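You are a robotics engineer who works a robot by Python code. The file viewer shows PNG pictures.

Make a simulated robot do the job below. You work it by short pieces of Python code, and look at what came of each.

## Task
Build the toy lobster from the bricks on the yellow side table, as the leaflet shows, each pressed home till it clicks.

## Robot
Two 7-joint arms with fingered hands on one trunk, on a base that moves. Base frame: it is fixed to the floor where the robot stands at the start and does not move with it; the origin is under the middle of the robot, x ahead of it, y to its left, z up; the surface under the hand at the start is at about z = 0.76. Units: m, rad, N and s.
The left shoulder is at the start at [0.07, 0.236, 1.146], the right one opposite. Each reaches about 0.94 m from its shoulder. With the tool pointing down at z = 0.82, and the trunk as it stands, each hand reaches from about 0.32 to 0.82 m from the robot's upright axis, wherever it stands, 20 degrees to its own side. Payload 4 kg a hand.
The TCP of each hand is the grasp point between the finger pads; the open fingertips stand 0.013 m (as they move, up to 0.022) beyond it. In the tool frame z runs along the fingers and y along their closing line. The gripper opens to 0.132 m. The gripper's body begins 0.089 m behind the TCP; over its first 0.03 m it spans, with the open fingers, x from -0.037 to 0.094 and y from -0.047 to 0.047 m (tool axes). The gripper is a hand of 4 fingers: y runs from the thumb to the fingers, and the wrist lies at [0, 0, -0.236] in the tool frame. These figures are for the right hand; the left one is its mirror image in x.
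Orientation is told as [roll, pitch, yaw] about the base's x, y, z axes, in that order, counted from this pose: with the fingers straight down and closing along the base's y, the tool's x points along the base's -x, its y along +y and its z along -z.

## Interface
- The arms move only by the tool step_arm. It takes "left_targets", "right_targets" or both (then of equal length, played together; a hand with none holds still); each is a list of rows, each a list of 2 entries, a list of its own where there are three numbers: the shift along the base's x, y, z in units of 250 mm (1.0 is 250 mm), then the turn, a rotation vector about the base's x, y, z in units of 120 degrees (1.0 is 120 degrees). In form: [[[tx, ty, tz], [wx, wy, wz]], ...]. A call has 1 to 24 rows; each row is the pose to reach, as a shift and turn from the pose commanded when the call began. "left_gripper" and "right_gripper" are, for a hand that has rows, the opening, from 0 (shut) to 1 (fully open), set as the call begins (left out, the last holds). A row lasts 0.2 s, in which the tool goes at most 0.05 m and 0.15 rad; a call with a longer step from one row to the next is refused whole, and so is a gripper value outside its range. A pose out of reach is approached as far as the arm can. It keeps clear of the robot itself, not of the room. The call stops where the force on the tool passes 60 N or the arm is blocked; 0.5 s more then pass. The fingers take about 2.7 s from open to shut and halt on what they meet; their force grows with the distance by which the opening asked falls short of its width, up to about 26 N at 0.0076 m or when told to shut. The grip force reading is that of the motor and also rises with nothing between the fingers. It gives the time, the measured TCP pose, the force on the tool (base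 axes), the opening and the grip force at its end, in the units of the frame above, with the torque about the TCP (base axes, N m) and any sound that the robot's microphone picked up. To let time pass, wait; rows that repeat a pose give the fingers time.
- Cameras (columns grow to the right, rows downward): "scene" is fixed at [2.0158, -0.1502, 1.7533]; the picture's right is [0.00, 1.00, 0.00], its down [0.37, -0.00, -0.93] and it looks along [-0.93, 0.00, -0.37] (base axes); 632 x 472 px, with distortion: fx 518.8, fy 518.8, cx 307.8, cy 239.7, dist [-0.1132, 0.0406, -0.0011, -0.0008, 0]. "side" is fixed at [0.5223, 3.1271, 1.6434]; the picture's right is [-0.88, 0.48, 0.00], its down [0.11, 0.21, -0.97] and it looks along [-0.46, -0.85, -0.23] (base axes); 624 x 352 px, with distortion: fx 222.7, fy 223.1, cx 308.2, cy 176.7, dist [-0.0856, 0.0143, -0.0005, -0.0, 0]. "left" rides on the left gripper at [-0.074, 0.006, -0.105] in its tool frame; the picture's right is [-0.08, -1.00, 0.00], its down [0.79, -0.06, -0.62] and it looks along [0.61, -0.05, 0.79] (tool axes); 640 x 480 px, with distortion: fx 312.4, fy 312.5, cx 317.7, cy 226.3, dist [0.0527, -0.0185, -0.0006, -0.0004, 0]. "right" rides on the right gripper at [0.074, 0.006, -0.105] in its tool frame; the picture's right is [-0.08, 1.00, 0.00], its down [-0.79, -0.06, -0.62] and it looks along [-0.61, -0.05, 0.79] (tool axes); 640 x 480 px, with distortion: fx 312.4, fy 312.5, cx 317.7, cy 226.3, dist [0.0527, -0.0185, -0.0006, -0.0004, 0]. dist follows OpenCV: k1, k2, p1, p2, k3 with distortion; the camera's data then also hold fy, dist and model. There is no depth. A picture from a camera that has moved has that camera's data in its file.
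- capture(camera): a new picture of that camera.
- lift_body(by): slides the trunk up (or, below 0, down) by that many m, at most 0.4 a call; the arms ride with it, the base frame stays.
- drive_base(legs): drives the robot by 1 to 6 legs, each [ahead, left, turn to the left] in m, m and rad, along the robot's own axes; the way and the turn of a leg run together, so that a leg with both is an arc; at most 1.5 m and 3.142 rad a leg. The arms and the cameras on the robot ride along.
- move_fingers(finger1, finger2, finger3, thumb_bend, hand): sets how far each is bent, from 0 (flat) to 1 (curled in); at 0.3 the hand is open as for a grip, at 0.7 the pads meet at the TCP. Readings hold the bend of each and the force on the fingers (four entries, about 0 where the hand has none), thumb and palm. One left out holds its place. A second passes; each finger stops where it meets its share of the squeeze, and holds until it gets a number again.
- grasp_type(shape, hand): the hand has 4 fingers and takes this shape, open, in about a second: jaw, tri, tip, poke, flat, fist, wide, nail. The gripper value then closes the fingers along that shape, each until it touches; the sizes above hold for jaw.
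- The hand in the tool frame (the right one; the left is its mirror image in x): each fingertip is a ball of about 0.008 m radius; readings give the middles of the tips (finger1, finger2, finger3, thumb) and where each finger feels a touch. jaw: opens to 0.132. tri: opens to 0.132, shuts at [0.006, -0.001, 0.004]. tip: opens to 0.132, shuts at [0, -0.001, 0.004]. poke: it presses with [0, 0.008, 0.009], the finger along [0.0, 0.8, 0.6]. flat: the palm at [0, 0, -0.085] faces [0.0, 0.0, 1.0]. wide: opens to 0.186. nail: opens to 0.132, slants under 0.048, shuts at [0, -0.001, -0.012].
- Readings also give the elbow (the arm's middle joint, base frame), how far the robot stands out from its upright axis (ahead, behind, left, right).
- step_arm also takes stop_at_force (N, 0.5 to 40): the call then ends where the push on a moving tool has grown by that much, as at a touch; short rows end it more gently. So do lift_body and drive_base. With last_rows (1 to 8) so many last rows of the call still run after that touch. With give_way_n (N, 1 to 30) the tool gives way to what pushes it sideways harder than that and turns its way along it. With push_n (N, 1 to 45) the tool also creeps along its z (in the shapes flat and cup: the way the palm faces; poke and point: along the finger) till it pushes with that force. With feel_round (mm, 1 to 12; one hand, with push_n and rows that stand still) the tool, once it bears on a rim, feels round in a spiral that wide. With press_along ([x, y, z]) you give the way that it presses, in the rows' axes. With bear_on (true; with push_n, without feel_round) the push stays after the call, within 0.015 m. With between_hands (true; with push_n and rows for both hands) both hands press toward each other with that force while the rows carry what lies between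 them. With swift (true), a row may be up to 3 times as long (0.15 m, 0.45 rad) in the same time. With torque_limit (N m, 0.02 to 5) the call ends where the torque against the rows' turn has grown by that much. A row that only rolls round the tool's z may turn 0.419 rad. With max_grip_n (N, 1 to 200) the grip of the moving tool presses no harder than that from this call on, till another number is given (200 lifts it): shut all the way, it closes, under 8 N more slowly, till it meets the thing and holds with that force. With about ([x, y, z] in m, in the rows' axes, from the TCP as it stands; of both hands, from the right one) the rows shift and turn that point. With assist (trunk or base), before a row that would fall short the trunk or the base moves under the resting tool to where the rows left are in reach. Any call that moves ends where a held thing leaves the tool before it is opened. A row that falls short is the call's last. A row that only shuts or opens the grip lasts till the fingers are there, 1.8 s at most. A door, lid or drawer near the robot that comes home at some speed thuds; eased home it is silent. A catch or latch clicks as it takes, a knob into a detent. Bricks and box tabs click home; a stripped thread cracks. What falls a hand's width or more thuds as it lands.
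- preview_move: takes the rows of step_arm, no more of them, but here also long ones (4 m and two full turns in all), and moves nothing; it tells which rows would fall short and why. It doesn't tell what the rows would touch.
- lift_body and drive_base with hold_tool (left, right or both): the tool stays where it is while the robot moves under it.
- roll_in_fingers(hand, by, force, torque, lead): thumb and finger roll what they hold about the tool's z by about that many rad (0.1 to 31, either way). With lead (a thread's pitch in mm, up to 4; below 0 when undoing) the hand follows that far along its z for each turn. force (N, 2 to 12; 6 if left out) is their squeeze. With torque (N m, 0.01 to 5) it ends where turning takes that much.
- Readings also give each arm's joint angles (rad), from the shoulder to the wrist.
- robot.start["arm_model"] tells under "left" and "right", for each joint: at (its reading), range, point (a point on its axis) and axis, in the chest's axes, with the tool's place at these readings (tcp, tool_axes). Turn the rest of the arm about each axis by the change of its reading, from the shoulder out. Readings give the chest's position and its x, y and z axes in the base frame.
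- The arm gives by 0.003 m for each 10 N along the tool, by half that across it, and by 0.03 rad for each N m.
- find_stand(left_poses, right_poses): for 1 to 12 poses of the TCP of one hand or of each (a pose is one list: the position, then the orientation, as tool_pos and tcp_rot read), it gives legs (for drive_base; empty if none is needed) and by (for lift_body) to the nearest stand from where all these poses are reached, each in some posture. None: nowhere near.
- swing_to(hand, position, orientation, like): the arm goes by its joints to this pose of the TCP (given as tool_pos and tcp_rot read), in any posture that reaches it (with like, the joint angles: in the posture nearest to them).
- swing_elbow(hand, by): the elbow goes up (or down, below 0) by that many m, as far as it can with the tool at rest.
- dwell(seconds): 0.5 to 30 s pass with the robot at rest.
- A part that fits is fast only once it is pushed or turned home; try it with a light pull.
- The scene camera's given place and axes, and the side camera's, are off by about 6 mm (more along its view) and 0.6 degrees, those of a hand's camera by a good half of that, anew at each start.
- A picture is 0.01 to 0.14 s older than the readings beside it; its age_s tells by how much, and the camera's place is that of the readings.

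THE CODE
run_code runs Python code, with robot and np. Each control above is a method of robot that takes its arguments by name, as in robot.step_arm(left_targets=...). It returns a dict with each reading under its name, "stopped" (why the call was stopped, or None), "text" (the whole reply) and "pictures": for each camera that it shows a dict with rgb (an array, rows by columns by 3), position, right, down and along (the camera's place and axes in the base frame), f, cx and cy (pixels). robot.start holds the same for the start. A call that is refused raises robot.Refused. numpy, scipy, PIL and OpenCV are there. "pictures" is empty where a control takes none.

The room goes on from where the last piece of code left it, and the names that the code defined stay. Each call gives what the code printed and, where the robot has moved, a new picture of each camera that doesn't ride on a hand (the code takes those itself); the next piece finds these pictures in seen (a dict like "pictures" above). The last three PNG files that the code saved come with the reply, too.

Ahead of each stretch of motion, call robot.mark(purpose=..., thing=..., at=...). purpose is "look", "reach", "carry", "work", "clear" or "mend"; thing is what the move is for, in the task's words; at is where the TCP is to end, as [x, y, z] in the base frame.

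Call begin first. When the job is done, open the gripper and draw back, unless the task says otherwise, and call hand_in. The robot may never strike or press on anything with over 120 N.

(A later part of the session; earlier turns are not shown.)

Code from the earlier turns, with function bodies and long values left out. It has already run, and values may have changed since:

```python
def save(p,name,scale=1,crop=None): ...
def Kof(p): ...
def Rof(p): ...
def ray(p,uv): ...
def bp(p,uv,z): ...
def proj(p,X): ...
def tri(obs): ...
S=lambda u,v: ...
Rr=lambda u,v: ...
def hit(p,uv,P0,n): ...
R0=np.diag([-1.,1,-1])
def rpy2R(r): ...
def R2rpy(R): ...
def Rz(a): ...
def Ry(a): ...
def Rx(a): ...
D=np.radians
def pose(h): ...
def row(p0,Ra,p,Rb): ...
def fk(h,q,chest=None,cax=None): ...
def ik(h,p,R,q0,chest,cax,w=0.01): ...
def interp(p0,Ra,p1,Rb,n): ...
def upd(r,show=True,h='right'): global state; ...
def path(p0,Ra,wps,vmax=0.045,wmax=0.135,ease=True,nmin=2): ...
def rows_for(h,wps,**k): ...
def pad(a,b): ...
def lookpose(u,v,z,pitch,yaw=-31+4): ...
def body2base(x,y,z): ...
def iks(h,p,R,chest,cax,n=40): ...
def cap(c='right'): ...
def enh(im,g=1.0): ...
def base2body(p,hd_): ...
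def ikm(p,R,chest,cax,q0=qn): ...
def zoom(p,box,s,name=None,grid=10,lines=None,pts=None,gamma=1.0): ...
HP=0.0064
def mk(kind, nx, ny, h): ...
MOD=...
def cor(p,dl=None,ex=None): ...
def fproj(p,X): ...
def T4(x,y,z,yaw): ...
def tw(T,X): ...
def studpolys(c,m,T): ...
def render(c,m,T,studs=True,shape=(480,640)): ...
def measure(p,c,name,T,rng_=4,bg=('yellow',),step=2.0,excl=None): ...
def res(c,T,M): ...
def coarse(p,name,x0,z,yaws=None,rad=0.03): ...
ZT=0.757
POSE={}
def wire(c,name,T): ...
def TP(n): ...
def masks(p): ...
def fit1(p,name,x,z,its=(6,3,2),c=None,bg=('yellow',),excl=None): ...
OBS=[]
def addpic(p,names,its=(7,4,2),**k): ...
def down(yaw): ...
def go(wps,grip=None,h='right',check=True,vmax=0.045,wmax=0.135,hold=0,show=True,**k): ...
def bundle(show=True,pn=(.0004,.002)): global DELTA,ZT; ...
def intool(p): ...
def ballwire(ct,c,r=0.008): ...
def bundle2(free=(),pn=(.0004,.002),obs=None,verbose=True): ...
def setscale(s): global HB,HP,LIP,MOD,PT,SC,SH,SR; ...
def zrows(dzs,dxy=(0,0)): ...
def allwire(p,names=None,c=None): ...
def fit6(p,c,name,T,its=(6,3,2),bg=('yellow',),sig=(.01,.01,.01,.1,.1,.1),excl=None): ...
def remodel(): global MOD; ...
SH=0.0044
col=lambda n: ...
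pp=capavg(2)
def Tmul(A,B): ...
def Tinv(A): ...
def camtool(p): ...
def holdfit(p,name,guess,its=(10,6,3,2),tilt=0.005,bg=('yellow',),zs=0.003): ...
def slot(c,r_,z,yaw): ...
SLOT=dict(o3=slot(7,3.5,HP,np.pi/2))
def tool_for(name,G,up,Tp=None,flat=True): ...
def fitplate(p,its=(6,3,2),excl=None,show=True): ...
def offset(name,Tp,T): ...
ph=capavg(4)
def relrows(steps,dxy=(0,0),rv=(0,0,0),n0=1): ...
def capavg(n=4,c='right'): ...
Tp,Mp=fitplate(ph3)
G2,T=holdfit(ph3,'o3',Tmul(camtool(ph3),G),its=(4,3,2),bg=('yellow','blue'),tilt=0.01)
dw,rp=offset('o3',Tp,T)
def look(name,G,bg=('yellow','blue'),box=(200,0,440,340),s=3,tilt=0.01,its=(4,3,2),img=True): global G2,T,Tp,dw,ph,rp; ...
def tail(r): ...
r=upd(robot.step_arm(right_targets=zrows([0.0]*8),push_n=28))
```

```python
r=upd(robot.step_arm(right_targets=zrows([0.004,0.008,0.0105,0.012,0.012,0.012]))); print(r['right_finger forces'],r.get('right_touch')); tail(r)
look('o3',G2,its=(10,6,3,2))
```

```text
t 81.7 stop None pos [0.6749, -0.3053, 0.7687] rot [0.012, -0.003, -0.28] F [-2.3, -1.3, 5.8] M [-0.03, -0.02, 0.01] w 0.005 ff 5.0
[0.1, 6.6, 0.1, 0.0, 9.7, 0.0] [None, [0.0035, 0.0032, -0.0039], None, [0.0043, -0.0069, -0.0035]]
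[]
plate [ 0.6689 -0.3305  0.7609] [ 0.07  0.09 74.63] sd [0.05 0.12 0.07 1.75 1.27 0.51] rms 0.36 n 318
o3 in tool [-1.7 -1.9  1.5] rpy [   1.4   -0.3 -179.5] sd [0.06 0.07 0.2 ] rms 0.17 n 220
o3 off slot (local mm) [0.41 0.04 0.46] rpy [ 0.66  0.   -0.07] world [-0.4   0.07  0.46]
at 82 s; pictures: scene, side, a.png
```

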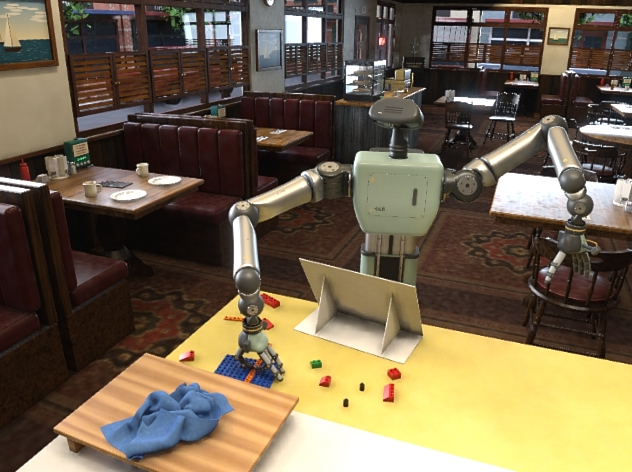

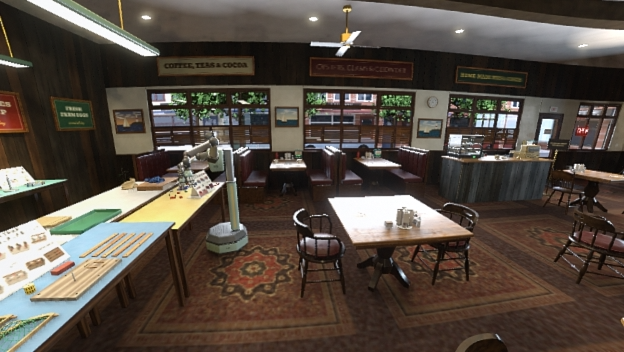

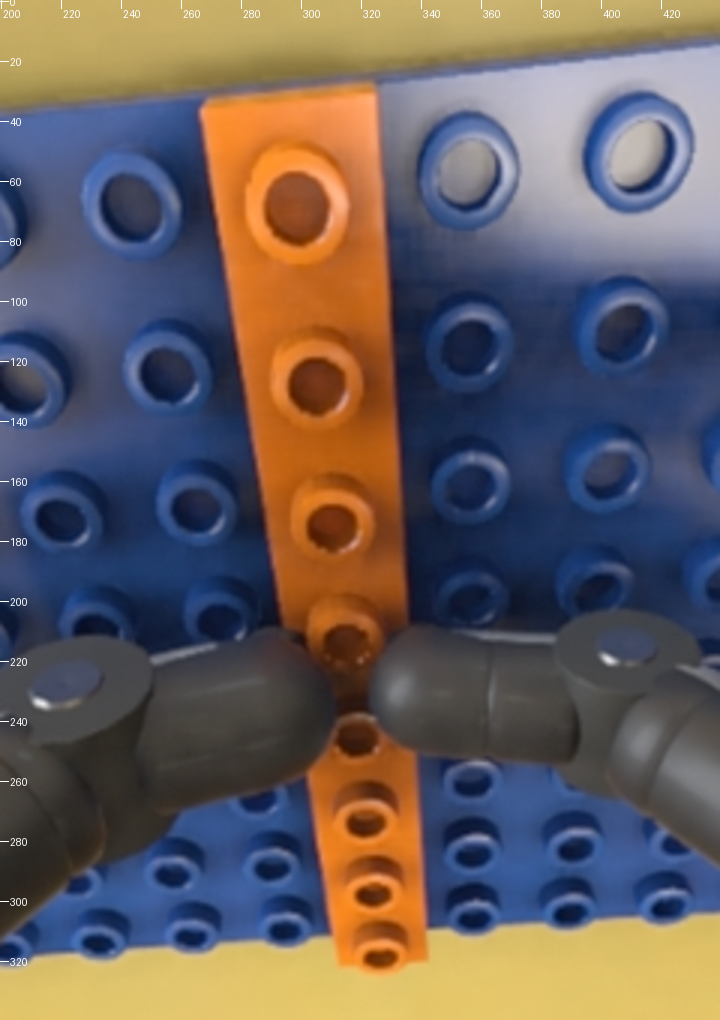

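```python
r=upd(robot.step_arm(right_targets=zrows([0.003,0.0055,0.0055,0.0055]))); print(r['right_finger forces'],r.get('right_touch')); tail(r)
look('o3',G2,its=(10,6,3,2))
```

```text
t 82.8 stop None pos [0.6718, -0.3061, 0.7717] rot [0.012, -0.001, -0.28] F [-1.0, -0.1, -0.3] M [0.04, -0.02, 0.0] w 0.0032 ff 2.5
[0.1, 2.7, 0.0, 0.0, 3.3, 0.0] [None, [0.0052, 0.003, -0.0042], None, [0.004, -0.0077, -0.0037]]
[]
plate [ 0.6681 -0.3304  0.7623] [-0.11 -0.56 74.75] sd [0.05 0.13 0.07 1.96 1.27 0.63] rms 0.45 n 310
o3 in tool [-1.7 -2.   2.7] rpy [   1.4   -0.1 -179.3] sd [0.06 0.06 0.2 ] rms 0.35 n 231
o3 off slot (local mm) [0.49 0.66 0.67] rpy [ 1.16 -0.14 -0.02] world [-0.65 -0.52  0.67]
at 83 s; pictures: scene, side, a.png
```

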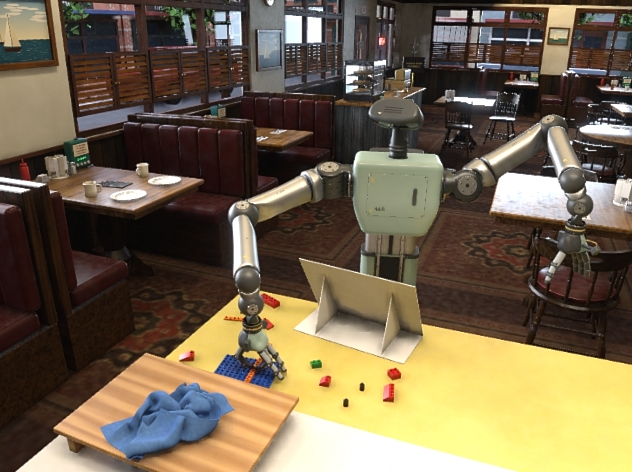

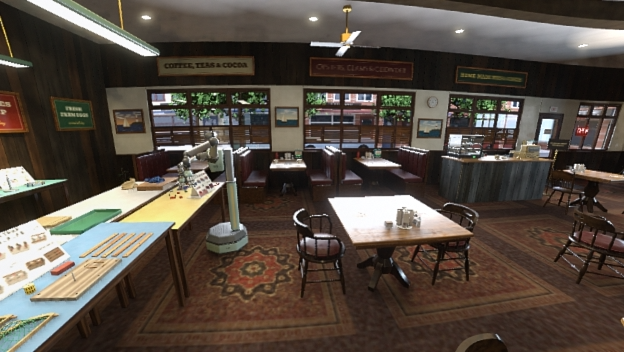

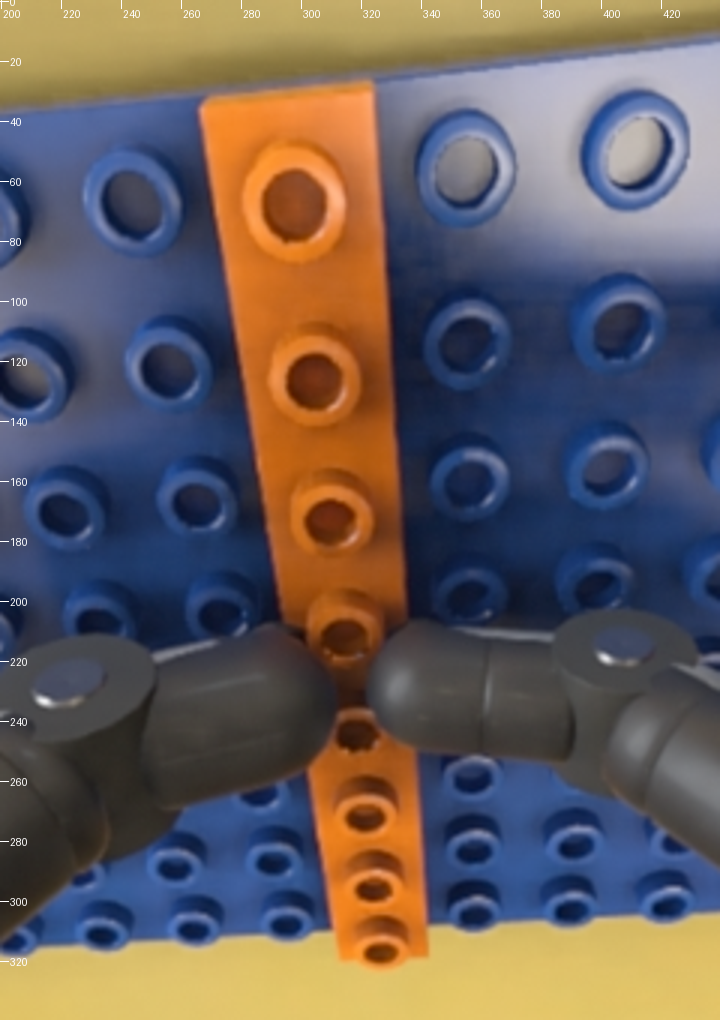

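```python
POSE['plate']=np.array([0.6678,-0.3305,D(74.65)])
PLACED=['o3']; POSE['o3_2']=POSE.pop('o3'); 
r=upd(robot.step_arm(right_targets=zrows([-0.002])))
P,R=pose('right')
def nailpose(name,yaw,tilt=6,up=0.0,xc=-0.0024,zc=0.0038,yc=-0.0018,xy=None):
    R=Rz(yaw)@Rx(D(tilt))@R0; x=POSE[name] if xy is None else xy
    top=np.array([x[0],x[1],ZT+HP])
    return top-R@np.array([xc,yc,zc-HP])+[0,0,up],R
yw=POSE['o2'][2]-2*np.pi; hp,hR=nailpose('o2',yw,up=0.022); print(hp,np.degrees(yw))
robot.mark(purpose='clear',thing='orange 1x8 plate',at=(P+[0,0,0.03]).tolist())
r=upd(robot.step_arm(right_targets=zrows([0.0,0.002,0.012,0.03]),right_gripper=0.014/0.132))
robot.mark(purpose='reach',thing='orange 1x6 plate',at=(hp-[0,0,0.022]).tolist())
r=go([(np.r_[hp[:2],0.805],hR),(hp,hR)],vmax=0.03); print(r['right_fingertips'])
def seepiece(name,its=(10,6,3,2),img=True,box=(0,0,640,480),s=2,bg=('yellow',)):
    global pp
    pp=capavg(3); xo,M=fit1(pp,name,POSE[name],ZT,its,bg=bg)
    Gp,T_=holdfit(pp,name,T4(xo[0],xo[1],ZT,xo[2]),its=(3,2),tilt=0.003,zs=0.001,bg=bg)
    print(name,'moved',((xo-POSE[name])*[1000,1000,57.3]).round(1)); POSE[name]=xo
    if img: zoom(pp,box,s,'a.png',lines=allwire(pp),grid=40)
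    return Gp,T_
Gp,T_=seepiece('o2')
```

```text
t 83.3 stop None pos [0.6733, -0.3065, 0.7701] rot [0.012, -0.003, -0.28] F [-0.6, 0.2, 1.3] M [-0.05, 0.03, -0.01] w 0.0032 ff 2.8
[ 0.5158 -0.3082  0.7857] -100.26926695523936
t 85.5 stop None pos [0.6733, -0.3049, 0.7989] rot [0.012, -0.003, -0.28] F [1.1, -0.1, 0.2] M [0.01, 0.0, 0.01] w 0.0142 ff 0.0
t 88.5 stop None pos [0.5162, -0.3091, 0.7854] rot [0.107, -0.001, -1.746] F [0.9, 0.1, -0.1] M [-0.02, -0.02, -0.05] w 0.0142 ff 0.1
[[0.0223, 0.1029, -0.0116], [-0.0001, 0.0149, -0.0113], [-0.0234, 0.1029, -0.0121], [-0.0003, -0.0173, -0.0128]]
o2 in tool [-1.8 -4.2 25.3] rpy [-6.2 -0.2 -0.6] sd [0.03 0.09 0.29] rms 0.21 n 196
o2 moved [ 0.8  1.  -0.3]
at 89 s; pictures: scene, side, a.png
```

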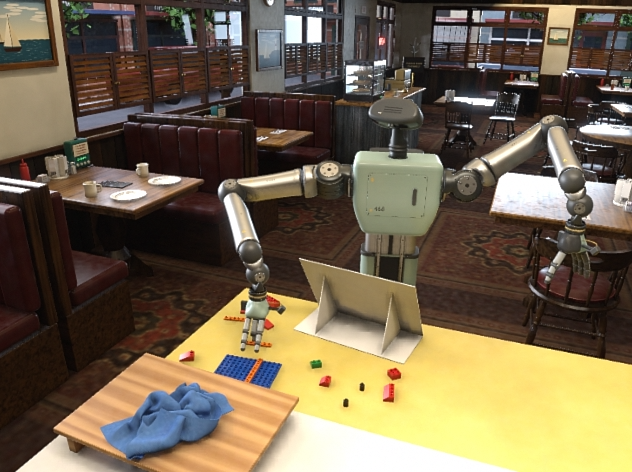

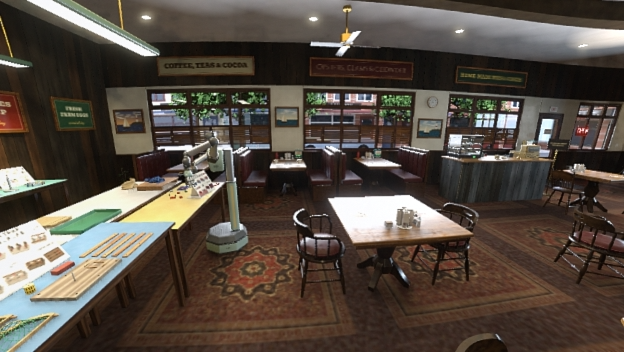

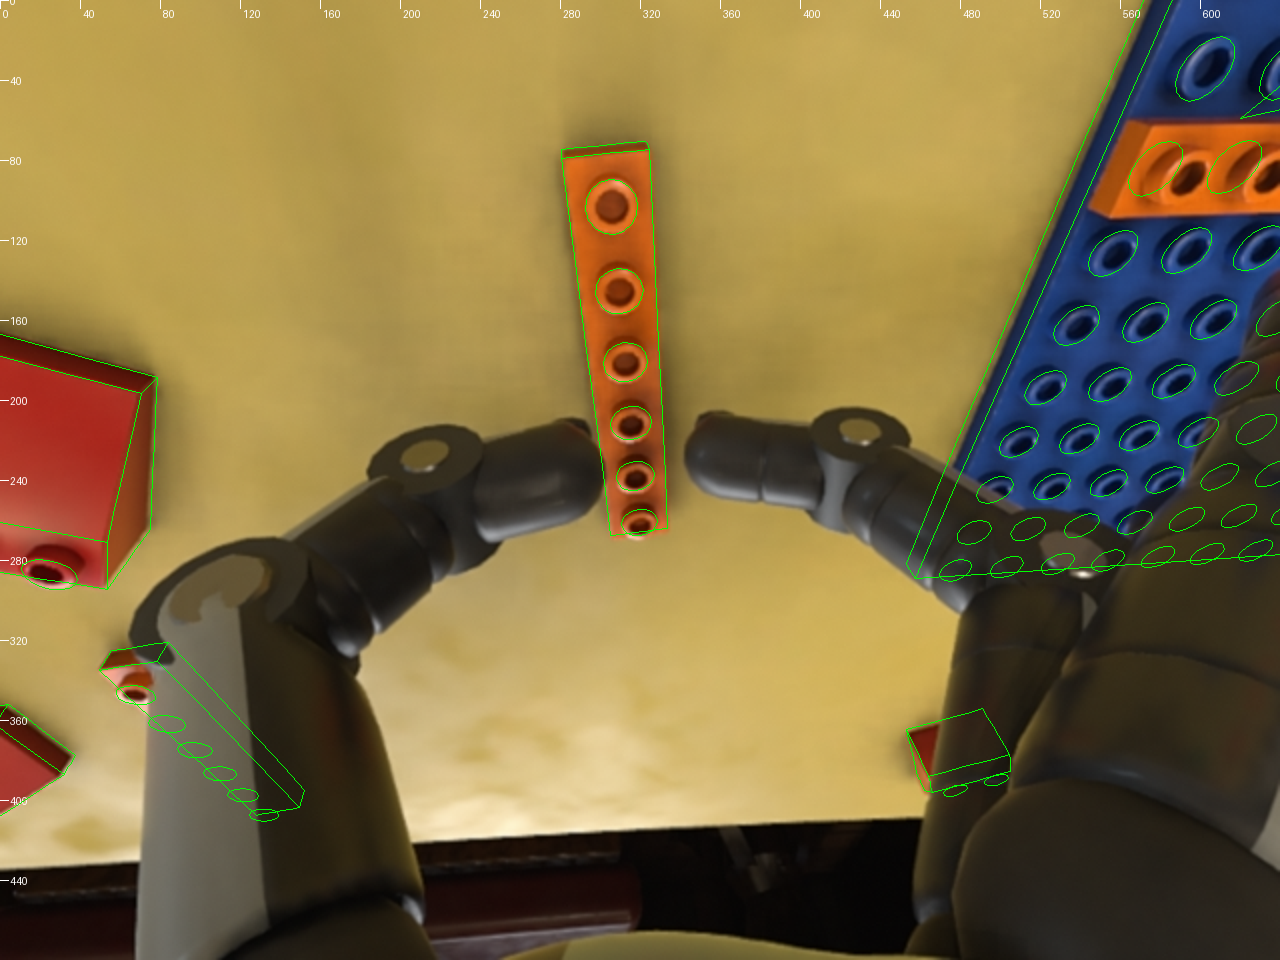

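```python
def shift(d,rv=(0,0,0),n=None,step=0.008,**k):
    d=np.array(d,float); n=n or max(1,int(np.ceil(np.linalg.norm(d)/step)))
    w=np.ones(n+ (1 if n>1 else 0)); 
    if n>1: w[-1]=0.4
    ss=np.cumsum(w)/w.sum(); lat=np.minimum(1,ss*1.6) if abs(d[2])>0.006 else ss
    rows=[[[d[0]*l/0.25,d[1]*l/0.25,d[2]*s/0.25],list(np.array(rv)*l/D(120))] for s,l in zip(ss,lat)]
    return upd(robot.step_arm(right_targets=rows,**k))
want=np.array([-0.0024,-0.0024,0.0040])
Rt=camtool(pp)[0]; r=shift(Rt@(Gp[1]-want))
Gp,T_=seepiece('o2',box=(160,20,480,340),s=3); print(r['right_finger forces'])
```

```text
t 89.6 stop None pos [0.5156, -0.3077, 0.7637] rot [0.107, -0.001, -1.744] F [0.6, 0.3, 0.3] M [0.0, -0.01, 0.03] w 0.0142 ff 0.1
o2 in tool [-1.8 -1.5  4.4] rpy [-6.1 -0.1 -0.7] sd [0.03 0.08 0.23] rms 0.22 n 193
o2 moved [0.3 0.7 0.1]
[0.0, 0.1, 0.1, 0.0, 0.0, 0.1]
at 90 s; pictures: scene, side, a.png
```

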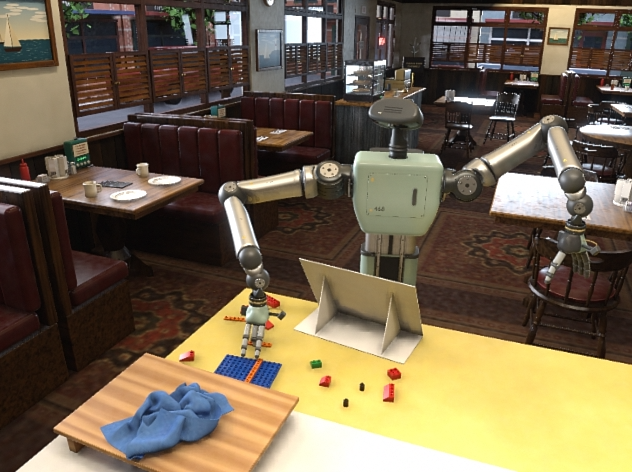

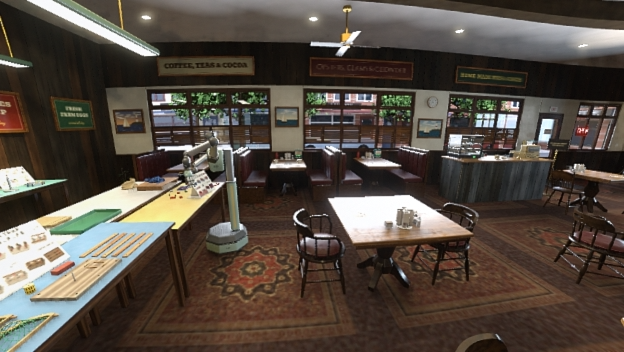

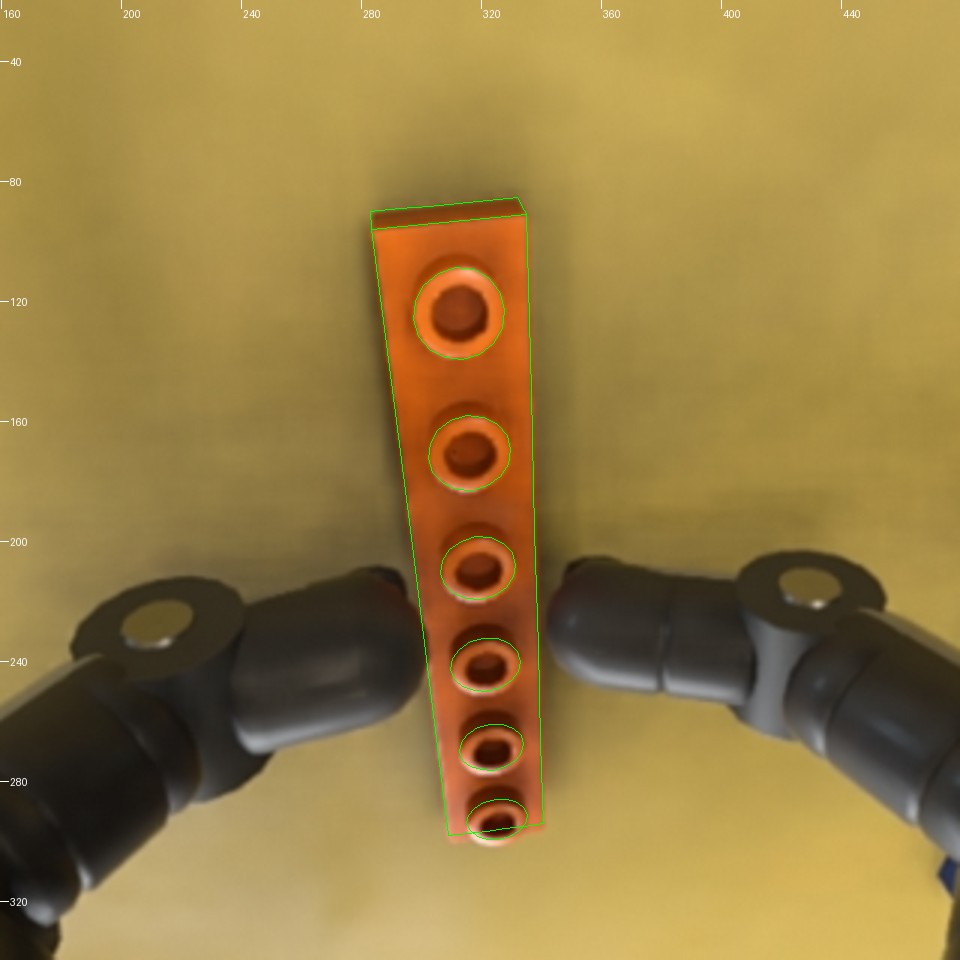

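```python
Rt=camtool(pp)[0]; d=Rt@np.array([0.0004,0.0,0.0007])
r=upd(robot.step_arm(right_targets=zrows([d[2]],d[:2]))); 
r=upd(robot.step_arm(right_targets=zrows([0.0]),right_gripper=0.0,max_grip_n=5)); print(r['right_finger forces'],r.get('right_touch'),r['right_fingertips'])
pg=capavg(2); G0,T_=holdfit(pg,'o2',TP('o2'),tilt=0.003,zs=0.001)
robot.mark(purpose='carry',thing='orange 1x6 plate',at=[0.666,-0.338,0.77])
r=upd(robot.step_arm(right_targets=zrows([0.005,0.012]))); print(r['right_finger forces'],r.get('right_touch'))
pg=capavg(3); G,T_=holdfit(pg,'o2',Tmul(camtool(pg),G0),tilt=0.008)
zoom(pg,(160,20,480,340),3,'a.png',grid=20,gamma=0.8)
```

```text
t 89.9 stop None pos [0.5156, -0.3076, 0.7639] rot [0.107, -0.001, -1.744] F [0.5, 0.9, 0.5] M [0.02, -0.01, 0.02] w 0.0142 ff 0.0
t 91.2 stop None pos [0.5145, -0.308, 0.7634] rot [0.107, -0.001, -1.744] F [1.1, -0.1, 1.5] M [0.02, 0.0, 0.01] w 0.0029 ff 5.0
[0.2, 4.9, 0.0, 0.0, 5.0, 0.0] [None, [0.0053, 0.0035, -0.003], None, [0.0046, -0.006, -0.0026]] [[0.0228, 0.0951, -0.0059], [0.0, 0.0083, -0.0105], [-0.023, 0.0968, -0.0073], [-0.0002, -0.0122, -0.0127]]
o2 in tool [-1.4 -1.4  3.8] rpy [-6.2 -0.1 -0.2] sd [0.03 0.08 0.22] rms 0.20 n 163
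t 92.1 stop None pos [0.5157, -0.3091, 0.7752] rot [0.11, -0.003, -1.745] F [-0.8, 0.7, 0.3] M [-0.01, -0.02, -0.02] w 0.0029 ff 5.0
[0.0, 4.4, 0.0, 0.0, 4.5, 0.0] [None, [0.0055, 0.0033, -0.0028], None, [0.0062, -0.006, -0.0046]]
o2 in tool [-1.5 -1.4  4. ] rpy [-6.  -0.6  0. ] sd [0.05 0.1  0.21] rms 0.23 n 167
at 92 s; pictures: scene, side, a.png
```

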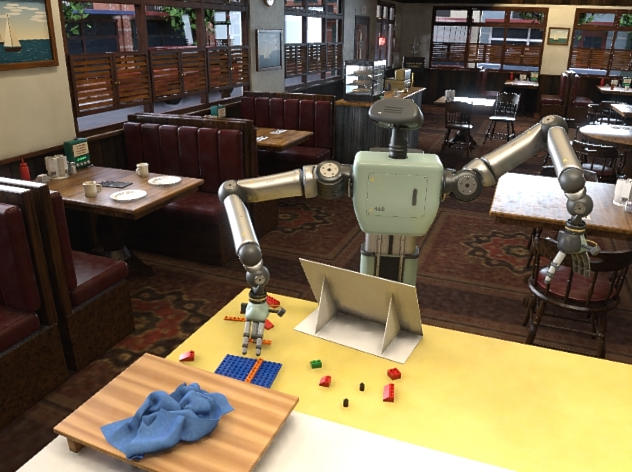

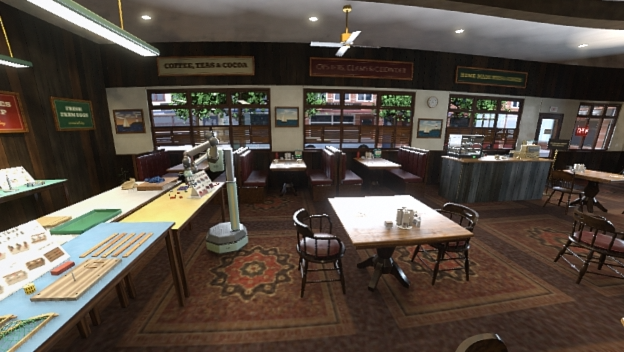

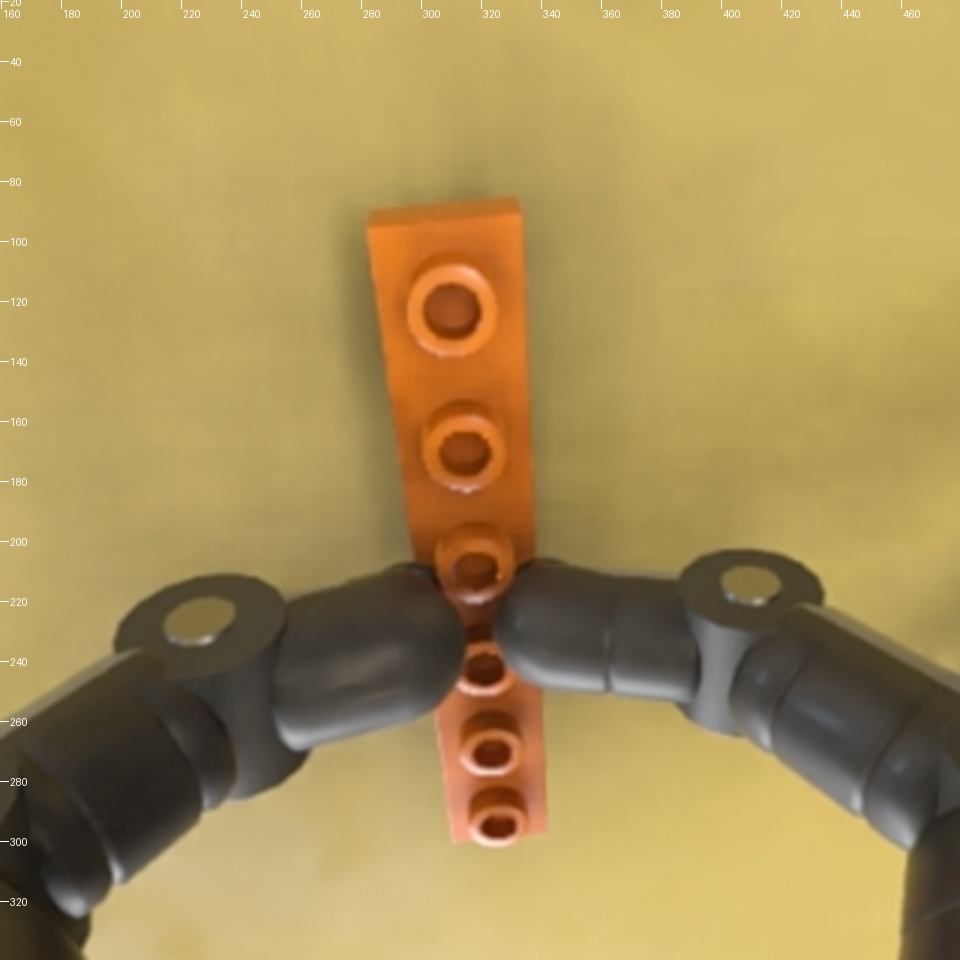

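```python
SLOT['o2']=slot(5,3.5,HP,-np.pi/2); SLOT['o1']=slot(3,3.5,HP,-np.pi/2)
POSE['o2_0']=POSE.pop('o2'); OBS[:]=[(p,'o2_0' if n=='o2' else n,M) for p,n,M in OBS]
tp,tR=tool_for('o2',G,SH+0.005); print(tp,np.degrees(R2rpy(tR)))
P,R=pose('right')
r=go([(np.r_[P[:2],0.80],R),(np.r_[tp[:2],0.803],tR),(tp,tR)],vmax=0.02,wmax=0.12); print(r['right_finger forces'],r['right_fingertips'])
look('o2',G,box=(0,0,640,400),s=2)
```

```text
[ 0.6645 -0.3368  0.7795] [  6.0021   0.5654 -15.2938]
t 95.8 stop None pos [0.6649, -0.3372, 0.7809] rot [0.096, 0.009, -0.27] F [-0.5, 0.0, -0.7] M [0.0, 0.01, 0.03] w 0.0029 ff 4.9
[0.0, 4.3, 0.1, 0.0, 4.4, 0.0] [[0.0224, 0.0828, 0.0018], [0.0001, 0.0088, -0.0111], [-0.0228, 0.0807, 0.002], [-0.0002, -0.0122, -0.0127]]
plate [ 0.6672 -0.3302  0.7617] [-0.03 -0.04 74.85] sd [0.05 0.14 0.04 1.83 1.41 0.67] rms 0.25 n 299
o2 in tool [-0.8 -1.2  3. ] rpy [-5.5  1.2  0.9] sd [0.1  0.06 0.22] rms 0.27 n 164
o2 off slot (local mm) [-1.24  0.93 10.76] rpy [0.07 1.61 1.01] world [-0.96  1.22 10.76]
at 96 s; pictures: scene, side, a.png
```

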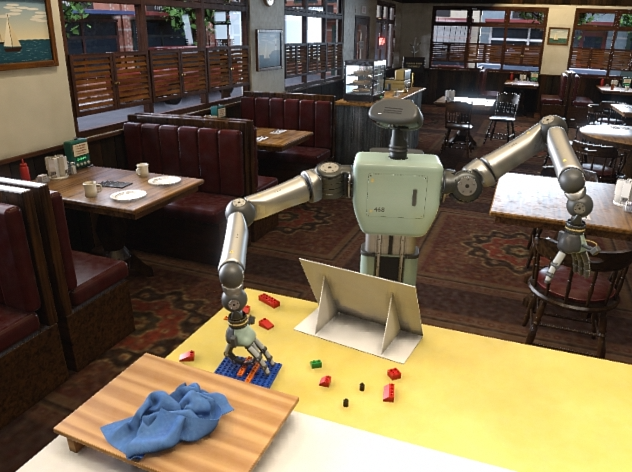

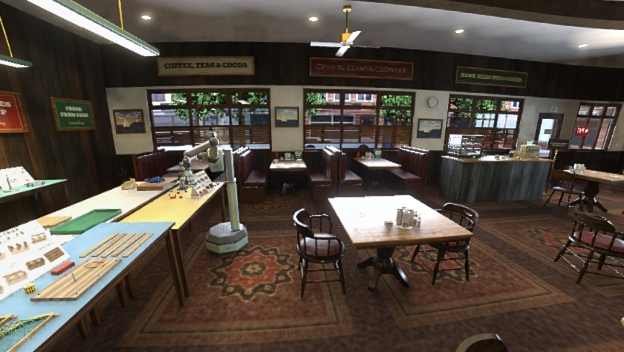

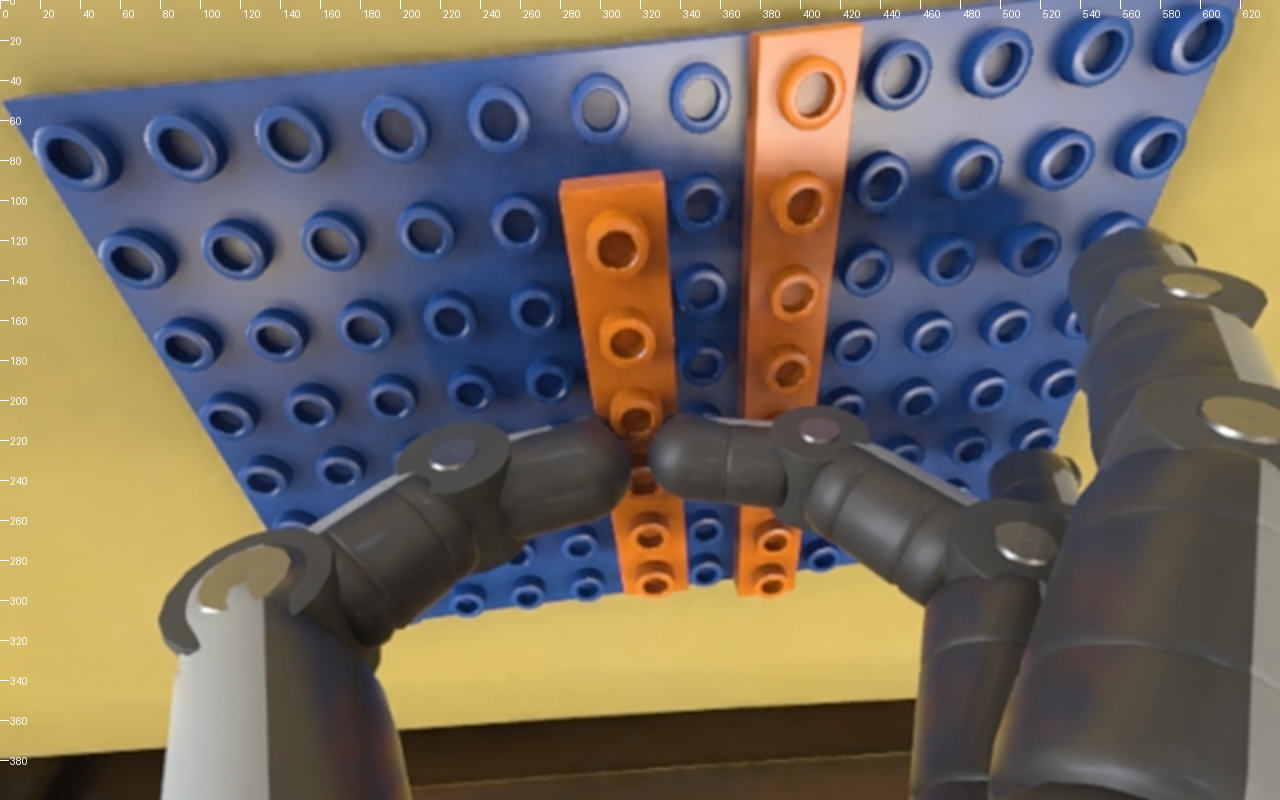

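```python
def approach(gap=0.0008,k=0.85,**kw):
    d=np.r_[-dw[:2]*k,-(dw[2]-SH-gap)]
    return shift(d,(0,0,-rp[2]*k),step=0.004,**kw)
r=approach(); print(r['right_finger forces'],r.get('right_touch'))
look('o2',G2,box=(200,0,440,340),s=3)
```

```text
t 96.7 stop None pos [0.6647, -0.3365, 0.7756] rot [0.106, 0.013, -0.277] F [0.9, 0.2, 0.9] M [0.0, 0.0, -0.01] w 0.0028 ff 5.3
[0.0, 4.4, 0.0, 0.1, 4.8, 0.0] [None, [0.0052, 0.0026, -0.0035], None, [0.0061, -0.0057, -0.0044]]
plate [ 0.6668 -0.3308  0.7606] [ 0.09 -0.15 74.83] sd [0.05 0.13 0.04 1.69 1.29 0.71] rms 0.23 n 286
o2 in tool [-0.9 -1.1  2.5] rpy [-5.1  0.2  1. ] sd [0.09 0.06 0.21] rms 0.23 n 169
o2 off slot (local mm) [-0.38  0.89  5.15] rpy [0.99 0.69 0.37] world [-0.13  0.94  5.16]
at 97 s; pictures: scene, side, a.png
```

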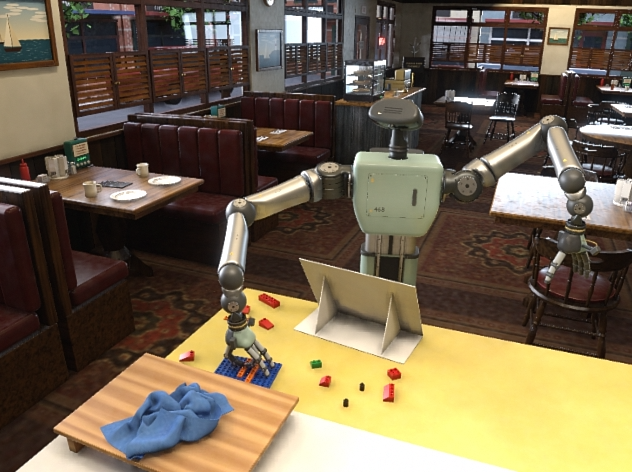

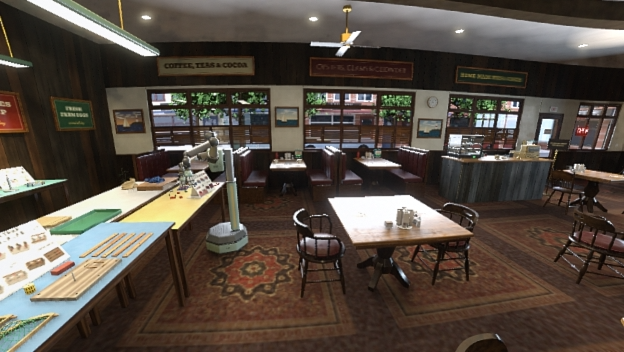

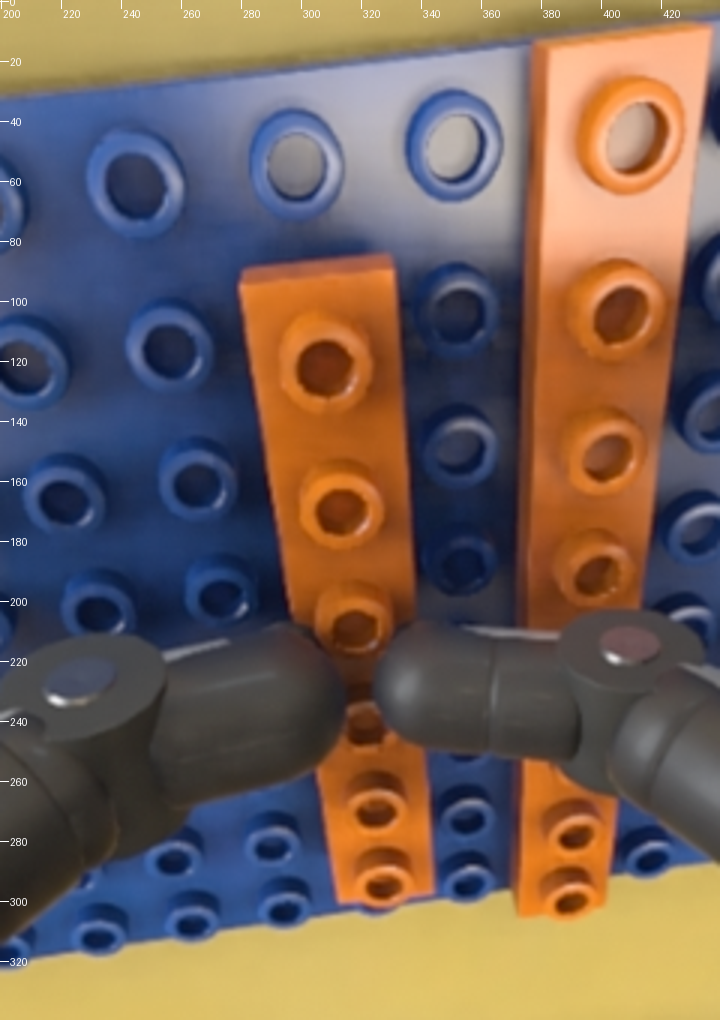

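```python
r=shift([-dw[0],-dw[1]*1.15,-0.0005],(0,0,-rp[2]*0.8))
look('o2',G2,img=False)
if np.linalg.norm(dw[:2])<0.0007:
    robot.mark(purpose='work',thing='orange 1x6 plate',at=(pose('right')[0]-[0,0,0.005]).tolist())
    r=upd(robot.step_arm(right_targets=zrows([0.0]*10),push_n=28)); print(r['right_finger forces'],r.get('right_touch')); tail(r)
    look('o2',G2,its=(10,6,3,2))
```

```text
t 97.2 stop None pos [0.6651, -0.3373, 0.7744] rot [0.106, 0.011, -0.285] F [-0.1, -1.1, 0.7] M [-0.02, -0.01, -0.01] w 0.0026 ff 5.3
plate [ 0.6659 -0.3316  0.7607] [ 0.14 -0.05 74.79] sd [0.05 0.13 0.04 1.7  1.44 0.72] rms 0.27 n 282
o2 in tool [-0.8 -1.1  2.5] rpy [-4.8 -0.   1. ] sd [0.09 0.06 0.21] rms 0.18 n 170
o2 off slot (local mm) [-0.33 -0.03  4.58] rpy [ 1.19  0.62 -0.11] world [-0.32  0.05  4.58]
t 99.4 stop None pos [0.668, -0.3372, 0.7666] rot [0.126, 0.003, -0.288] F [-3.9, -5.9, 26.1] M [0.55, -0.29, 0.06] w 0.0066 ff 4.5
[3.1, 14.2, 4.8, 0.0, 22.6, 0.1] [[0.0231, 0.082, 0.0072], [-0.0002, 0.0038, -0.0057], [-0.0239, 0.0816, 0.0071], [-0.0005, -0.0063, -0.0061]]
['heard: click']
plate [ 0.6673 -0.3305  0.76  ] [ 0.14 -0.05 74.71] sd [0.04 0.13 0.04 1.56 1.36 0.61] rms 0.31 n 285
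o2 in tool [ 0.2 -0.6  0.1] rpy [-4.8  0.1  1.1] sd [0.09 0.06 0.19] rms 0.15 n 160
o2 off slot (local mm) [-0.19  0.26  0.47] rpy [ 2.2   0.06 -0.16] world [-0.12  0.3   0.47]
at 99 s; pictures: scene, side, a.png
```

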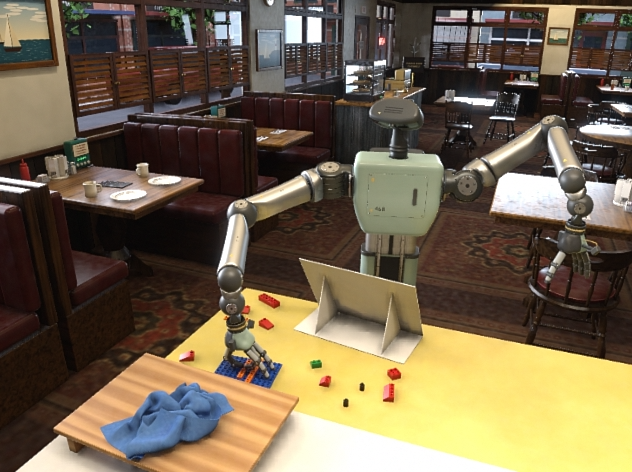

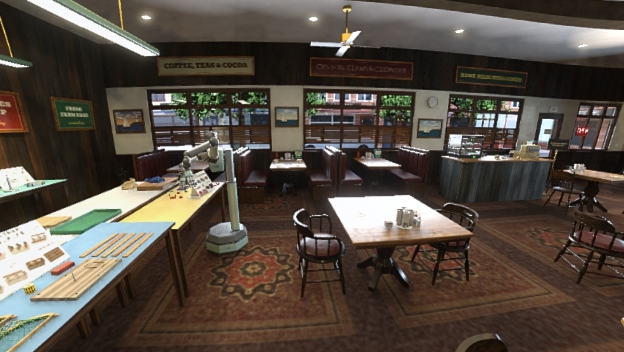

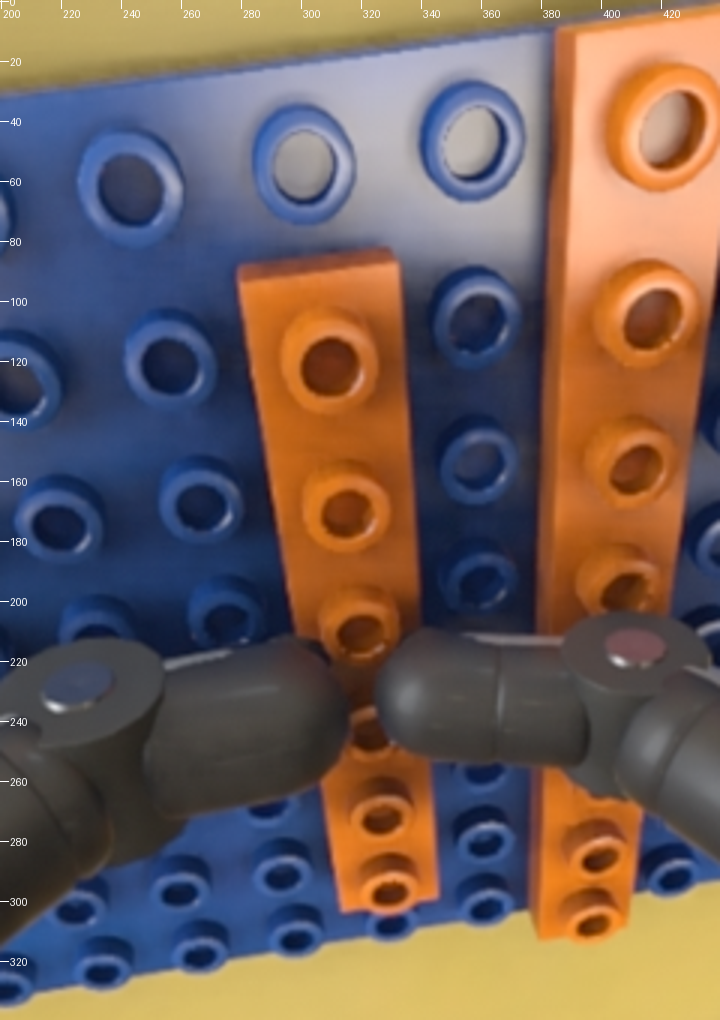

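```python
def unload(dist):
    R=pose('right')[1]; return shift(-R[:,2]*dist,step=0.006)
POSE['plate']=np.array([0.6669,-0.3308,D(74.72)]); PLACED.append('o2')
P,R=pose('right'); robot.mark(purpose='clear',thing='orange 1x6 plate',at=(P+[0,0,0.035]).tolist())
r=unload(0.0145)
r=upd(robot.step_arm(right_targets=zrows([0.0,0.004,0.015,0.03]),right_gripper=0.014/0.132))
yw=POSE['o1'][2]-2*np.pi; hp,hR=nailpose('o1',yw,up=0.020,xc=-0.003); print(hp,np.degrees(yw))
V=(tw(TP('s1'),MOD['s1']['V'])-(hp-[0,0,0.02]))@hR; print(V.round(3))
robot.mark(purpose='reach',thing='orange 1x6 plate',at=(hp-[0,0,0.020]).tolist())
r=go([(np.r_[hp[:2],0.81],hR),(hp,hR)],vmax=0.04); print(r['right_joint angles'])
Gp,T_=seepiece('o1')
```

```text
t 100.8 stop None pos [0.6651, -0.3366, 0.7705] rot [0.109, 0.013, -0.285] F [0.9, 0.5, 1.2] M [0.12, -0.11, -0.04] w 0.0026 ff 4.3
t 103.1 stop None pos [0.6652, -0.3364, 0.7985] rot [0.101, 0.009, -0.286] F [-0.6, 0.1, -0.1] M [0.04, -0.01, 0.01] w 0.0129 ff 0.1
[ 0.3521 -0.3994  0.7837] -98.96961682712514
[[-0.004 -0.081 -0.004]
 [-0.004 -0.05  -0.001]
 [-0.004 -0.049 -0.007]
 [-0.004 -0.063 -0.022]
 [-0.004 -0.079 -0.023]
 [ 0.027 -0.081 -0.004]
 [ 0.028 -0.05  -0.001]
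 [ 0.028 -0.049 -0.007]
 [ 0.028 -0.063 -0.022]
 [ 0.027 -0.079 -0.023]]
t 106.1 stop None pos [0.3514, -0.4014, 0.7827] rot [0.104, 0.005, -1.727] F [-0.6, 0.4, -0.3] M [-0.01, 0.05, -0.02] w 0.0134 ff 0.0
[1.025, 1.868, -1.819, 2.005, -0.689, -0.155, 1.627]
o1 in tool [-0.9 -3.5 23.6] rpy [-5.9 -0.5 -0.1] sd [0.03 0.09 0.26] rms 0.18 n 201
o1 moved [ 1.   0.9 -0.1]
at 106 s; pictures: scene, side, a.png
```

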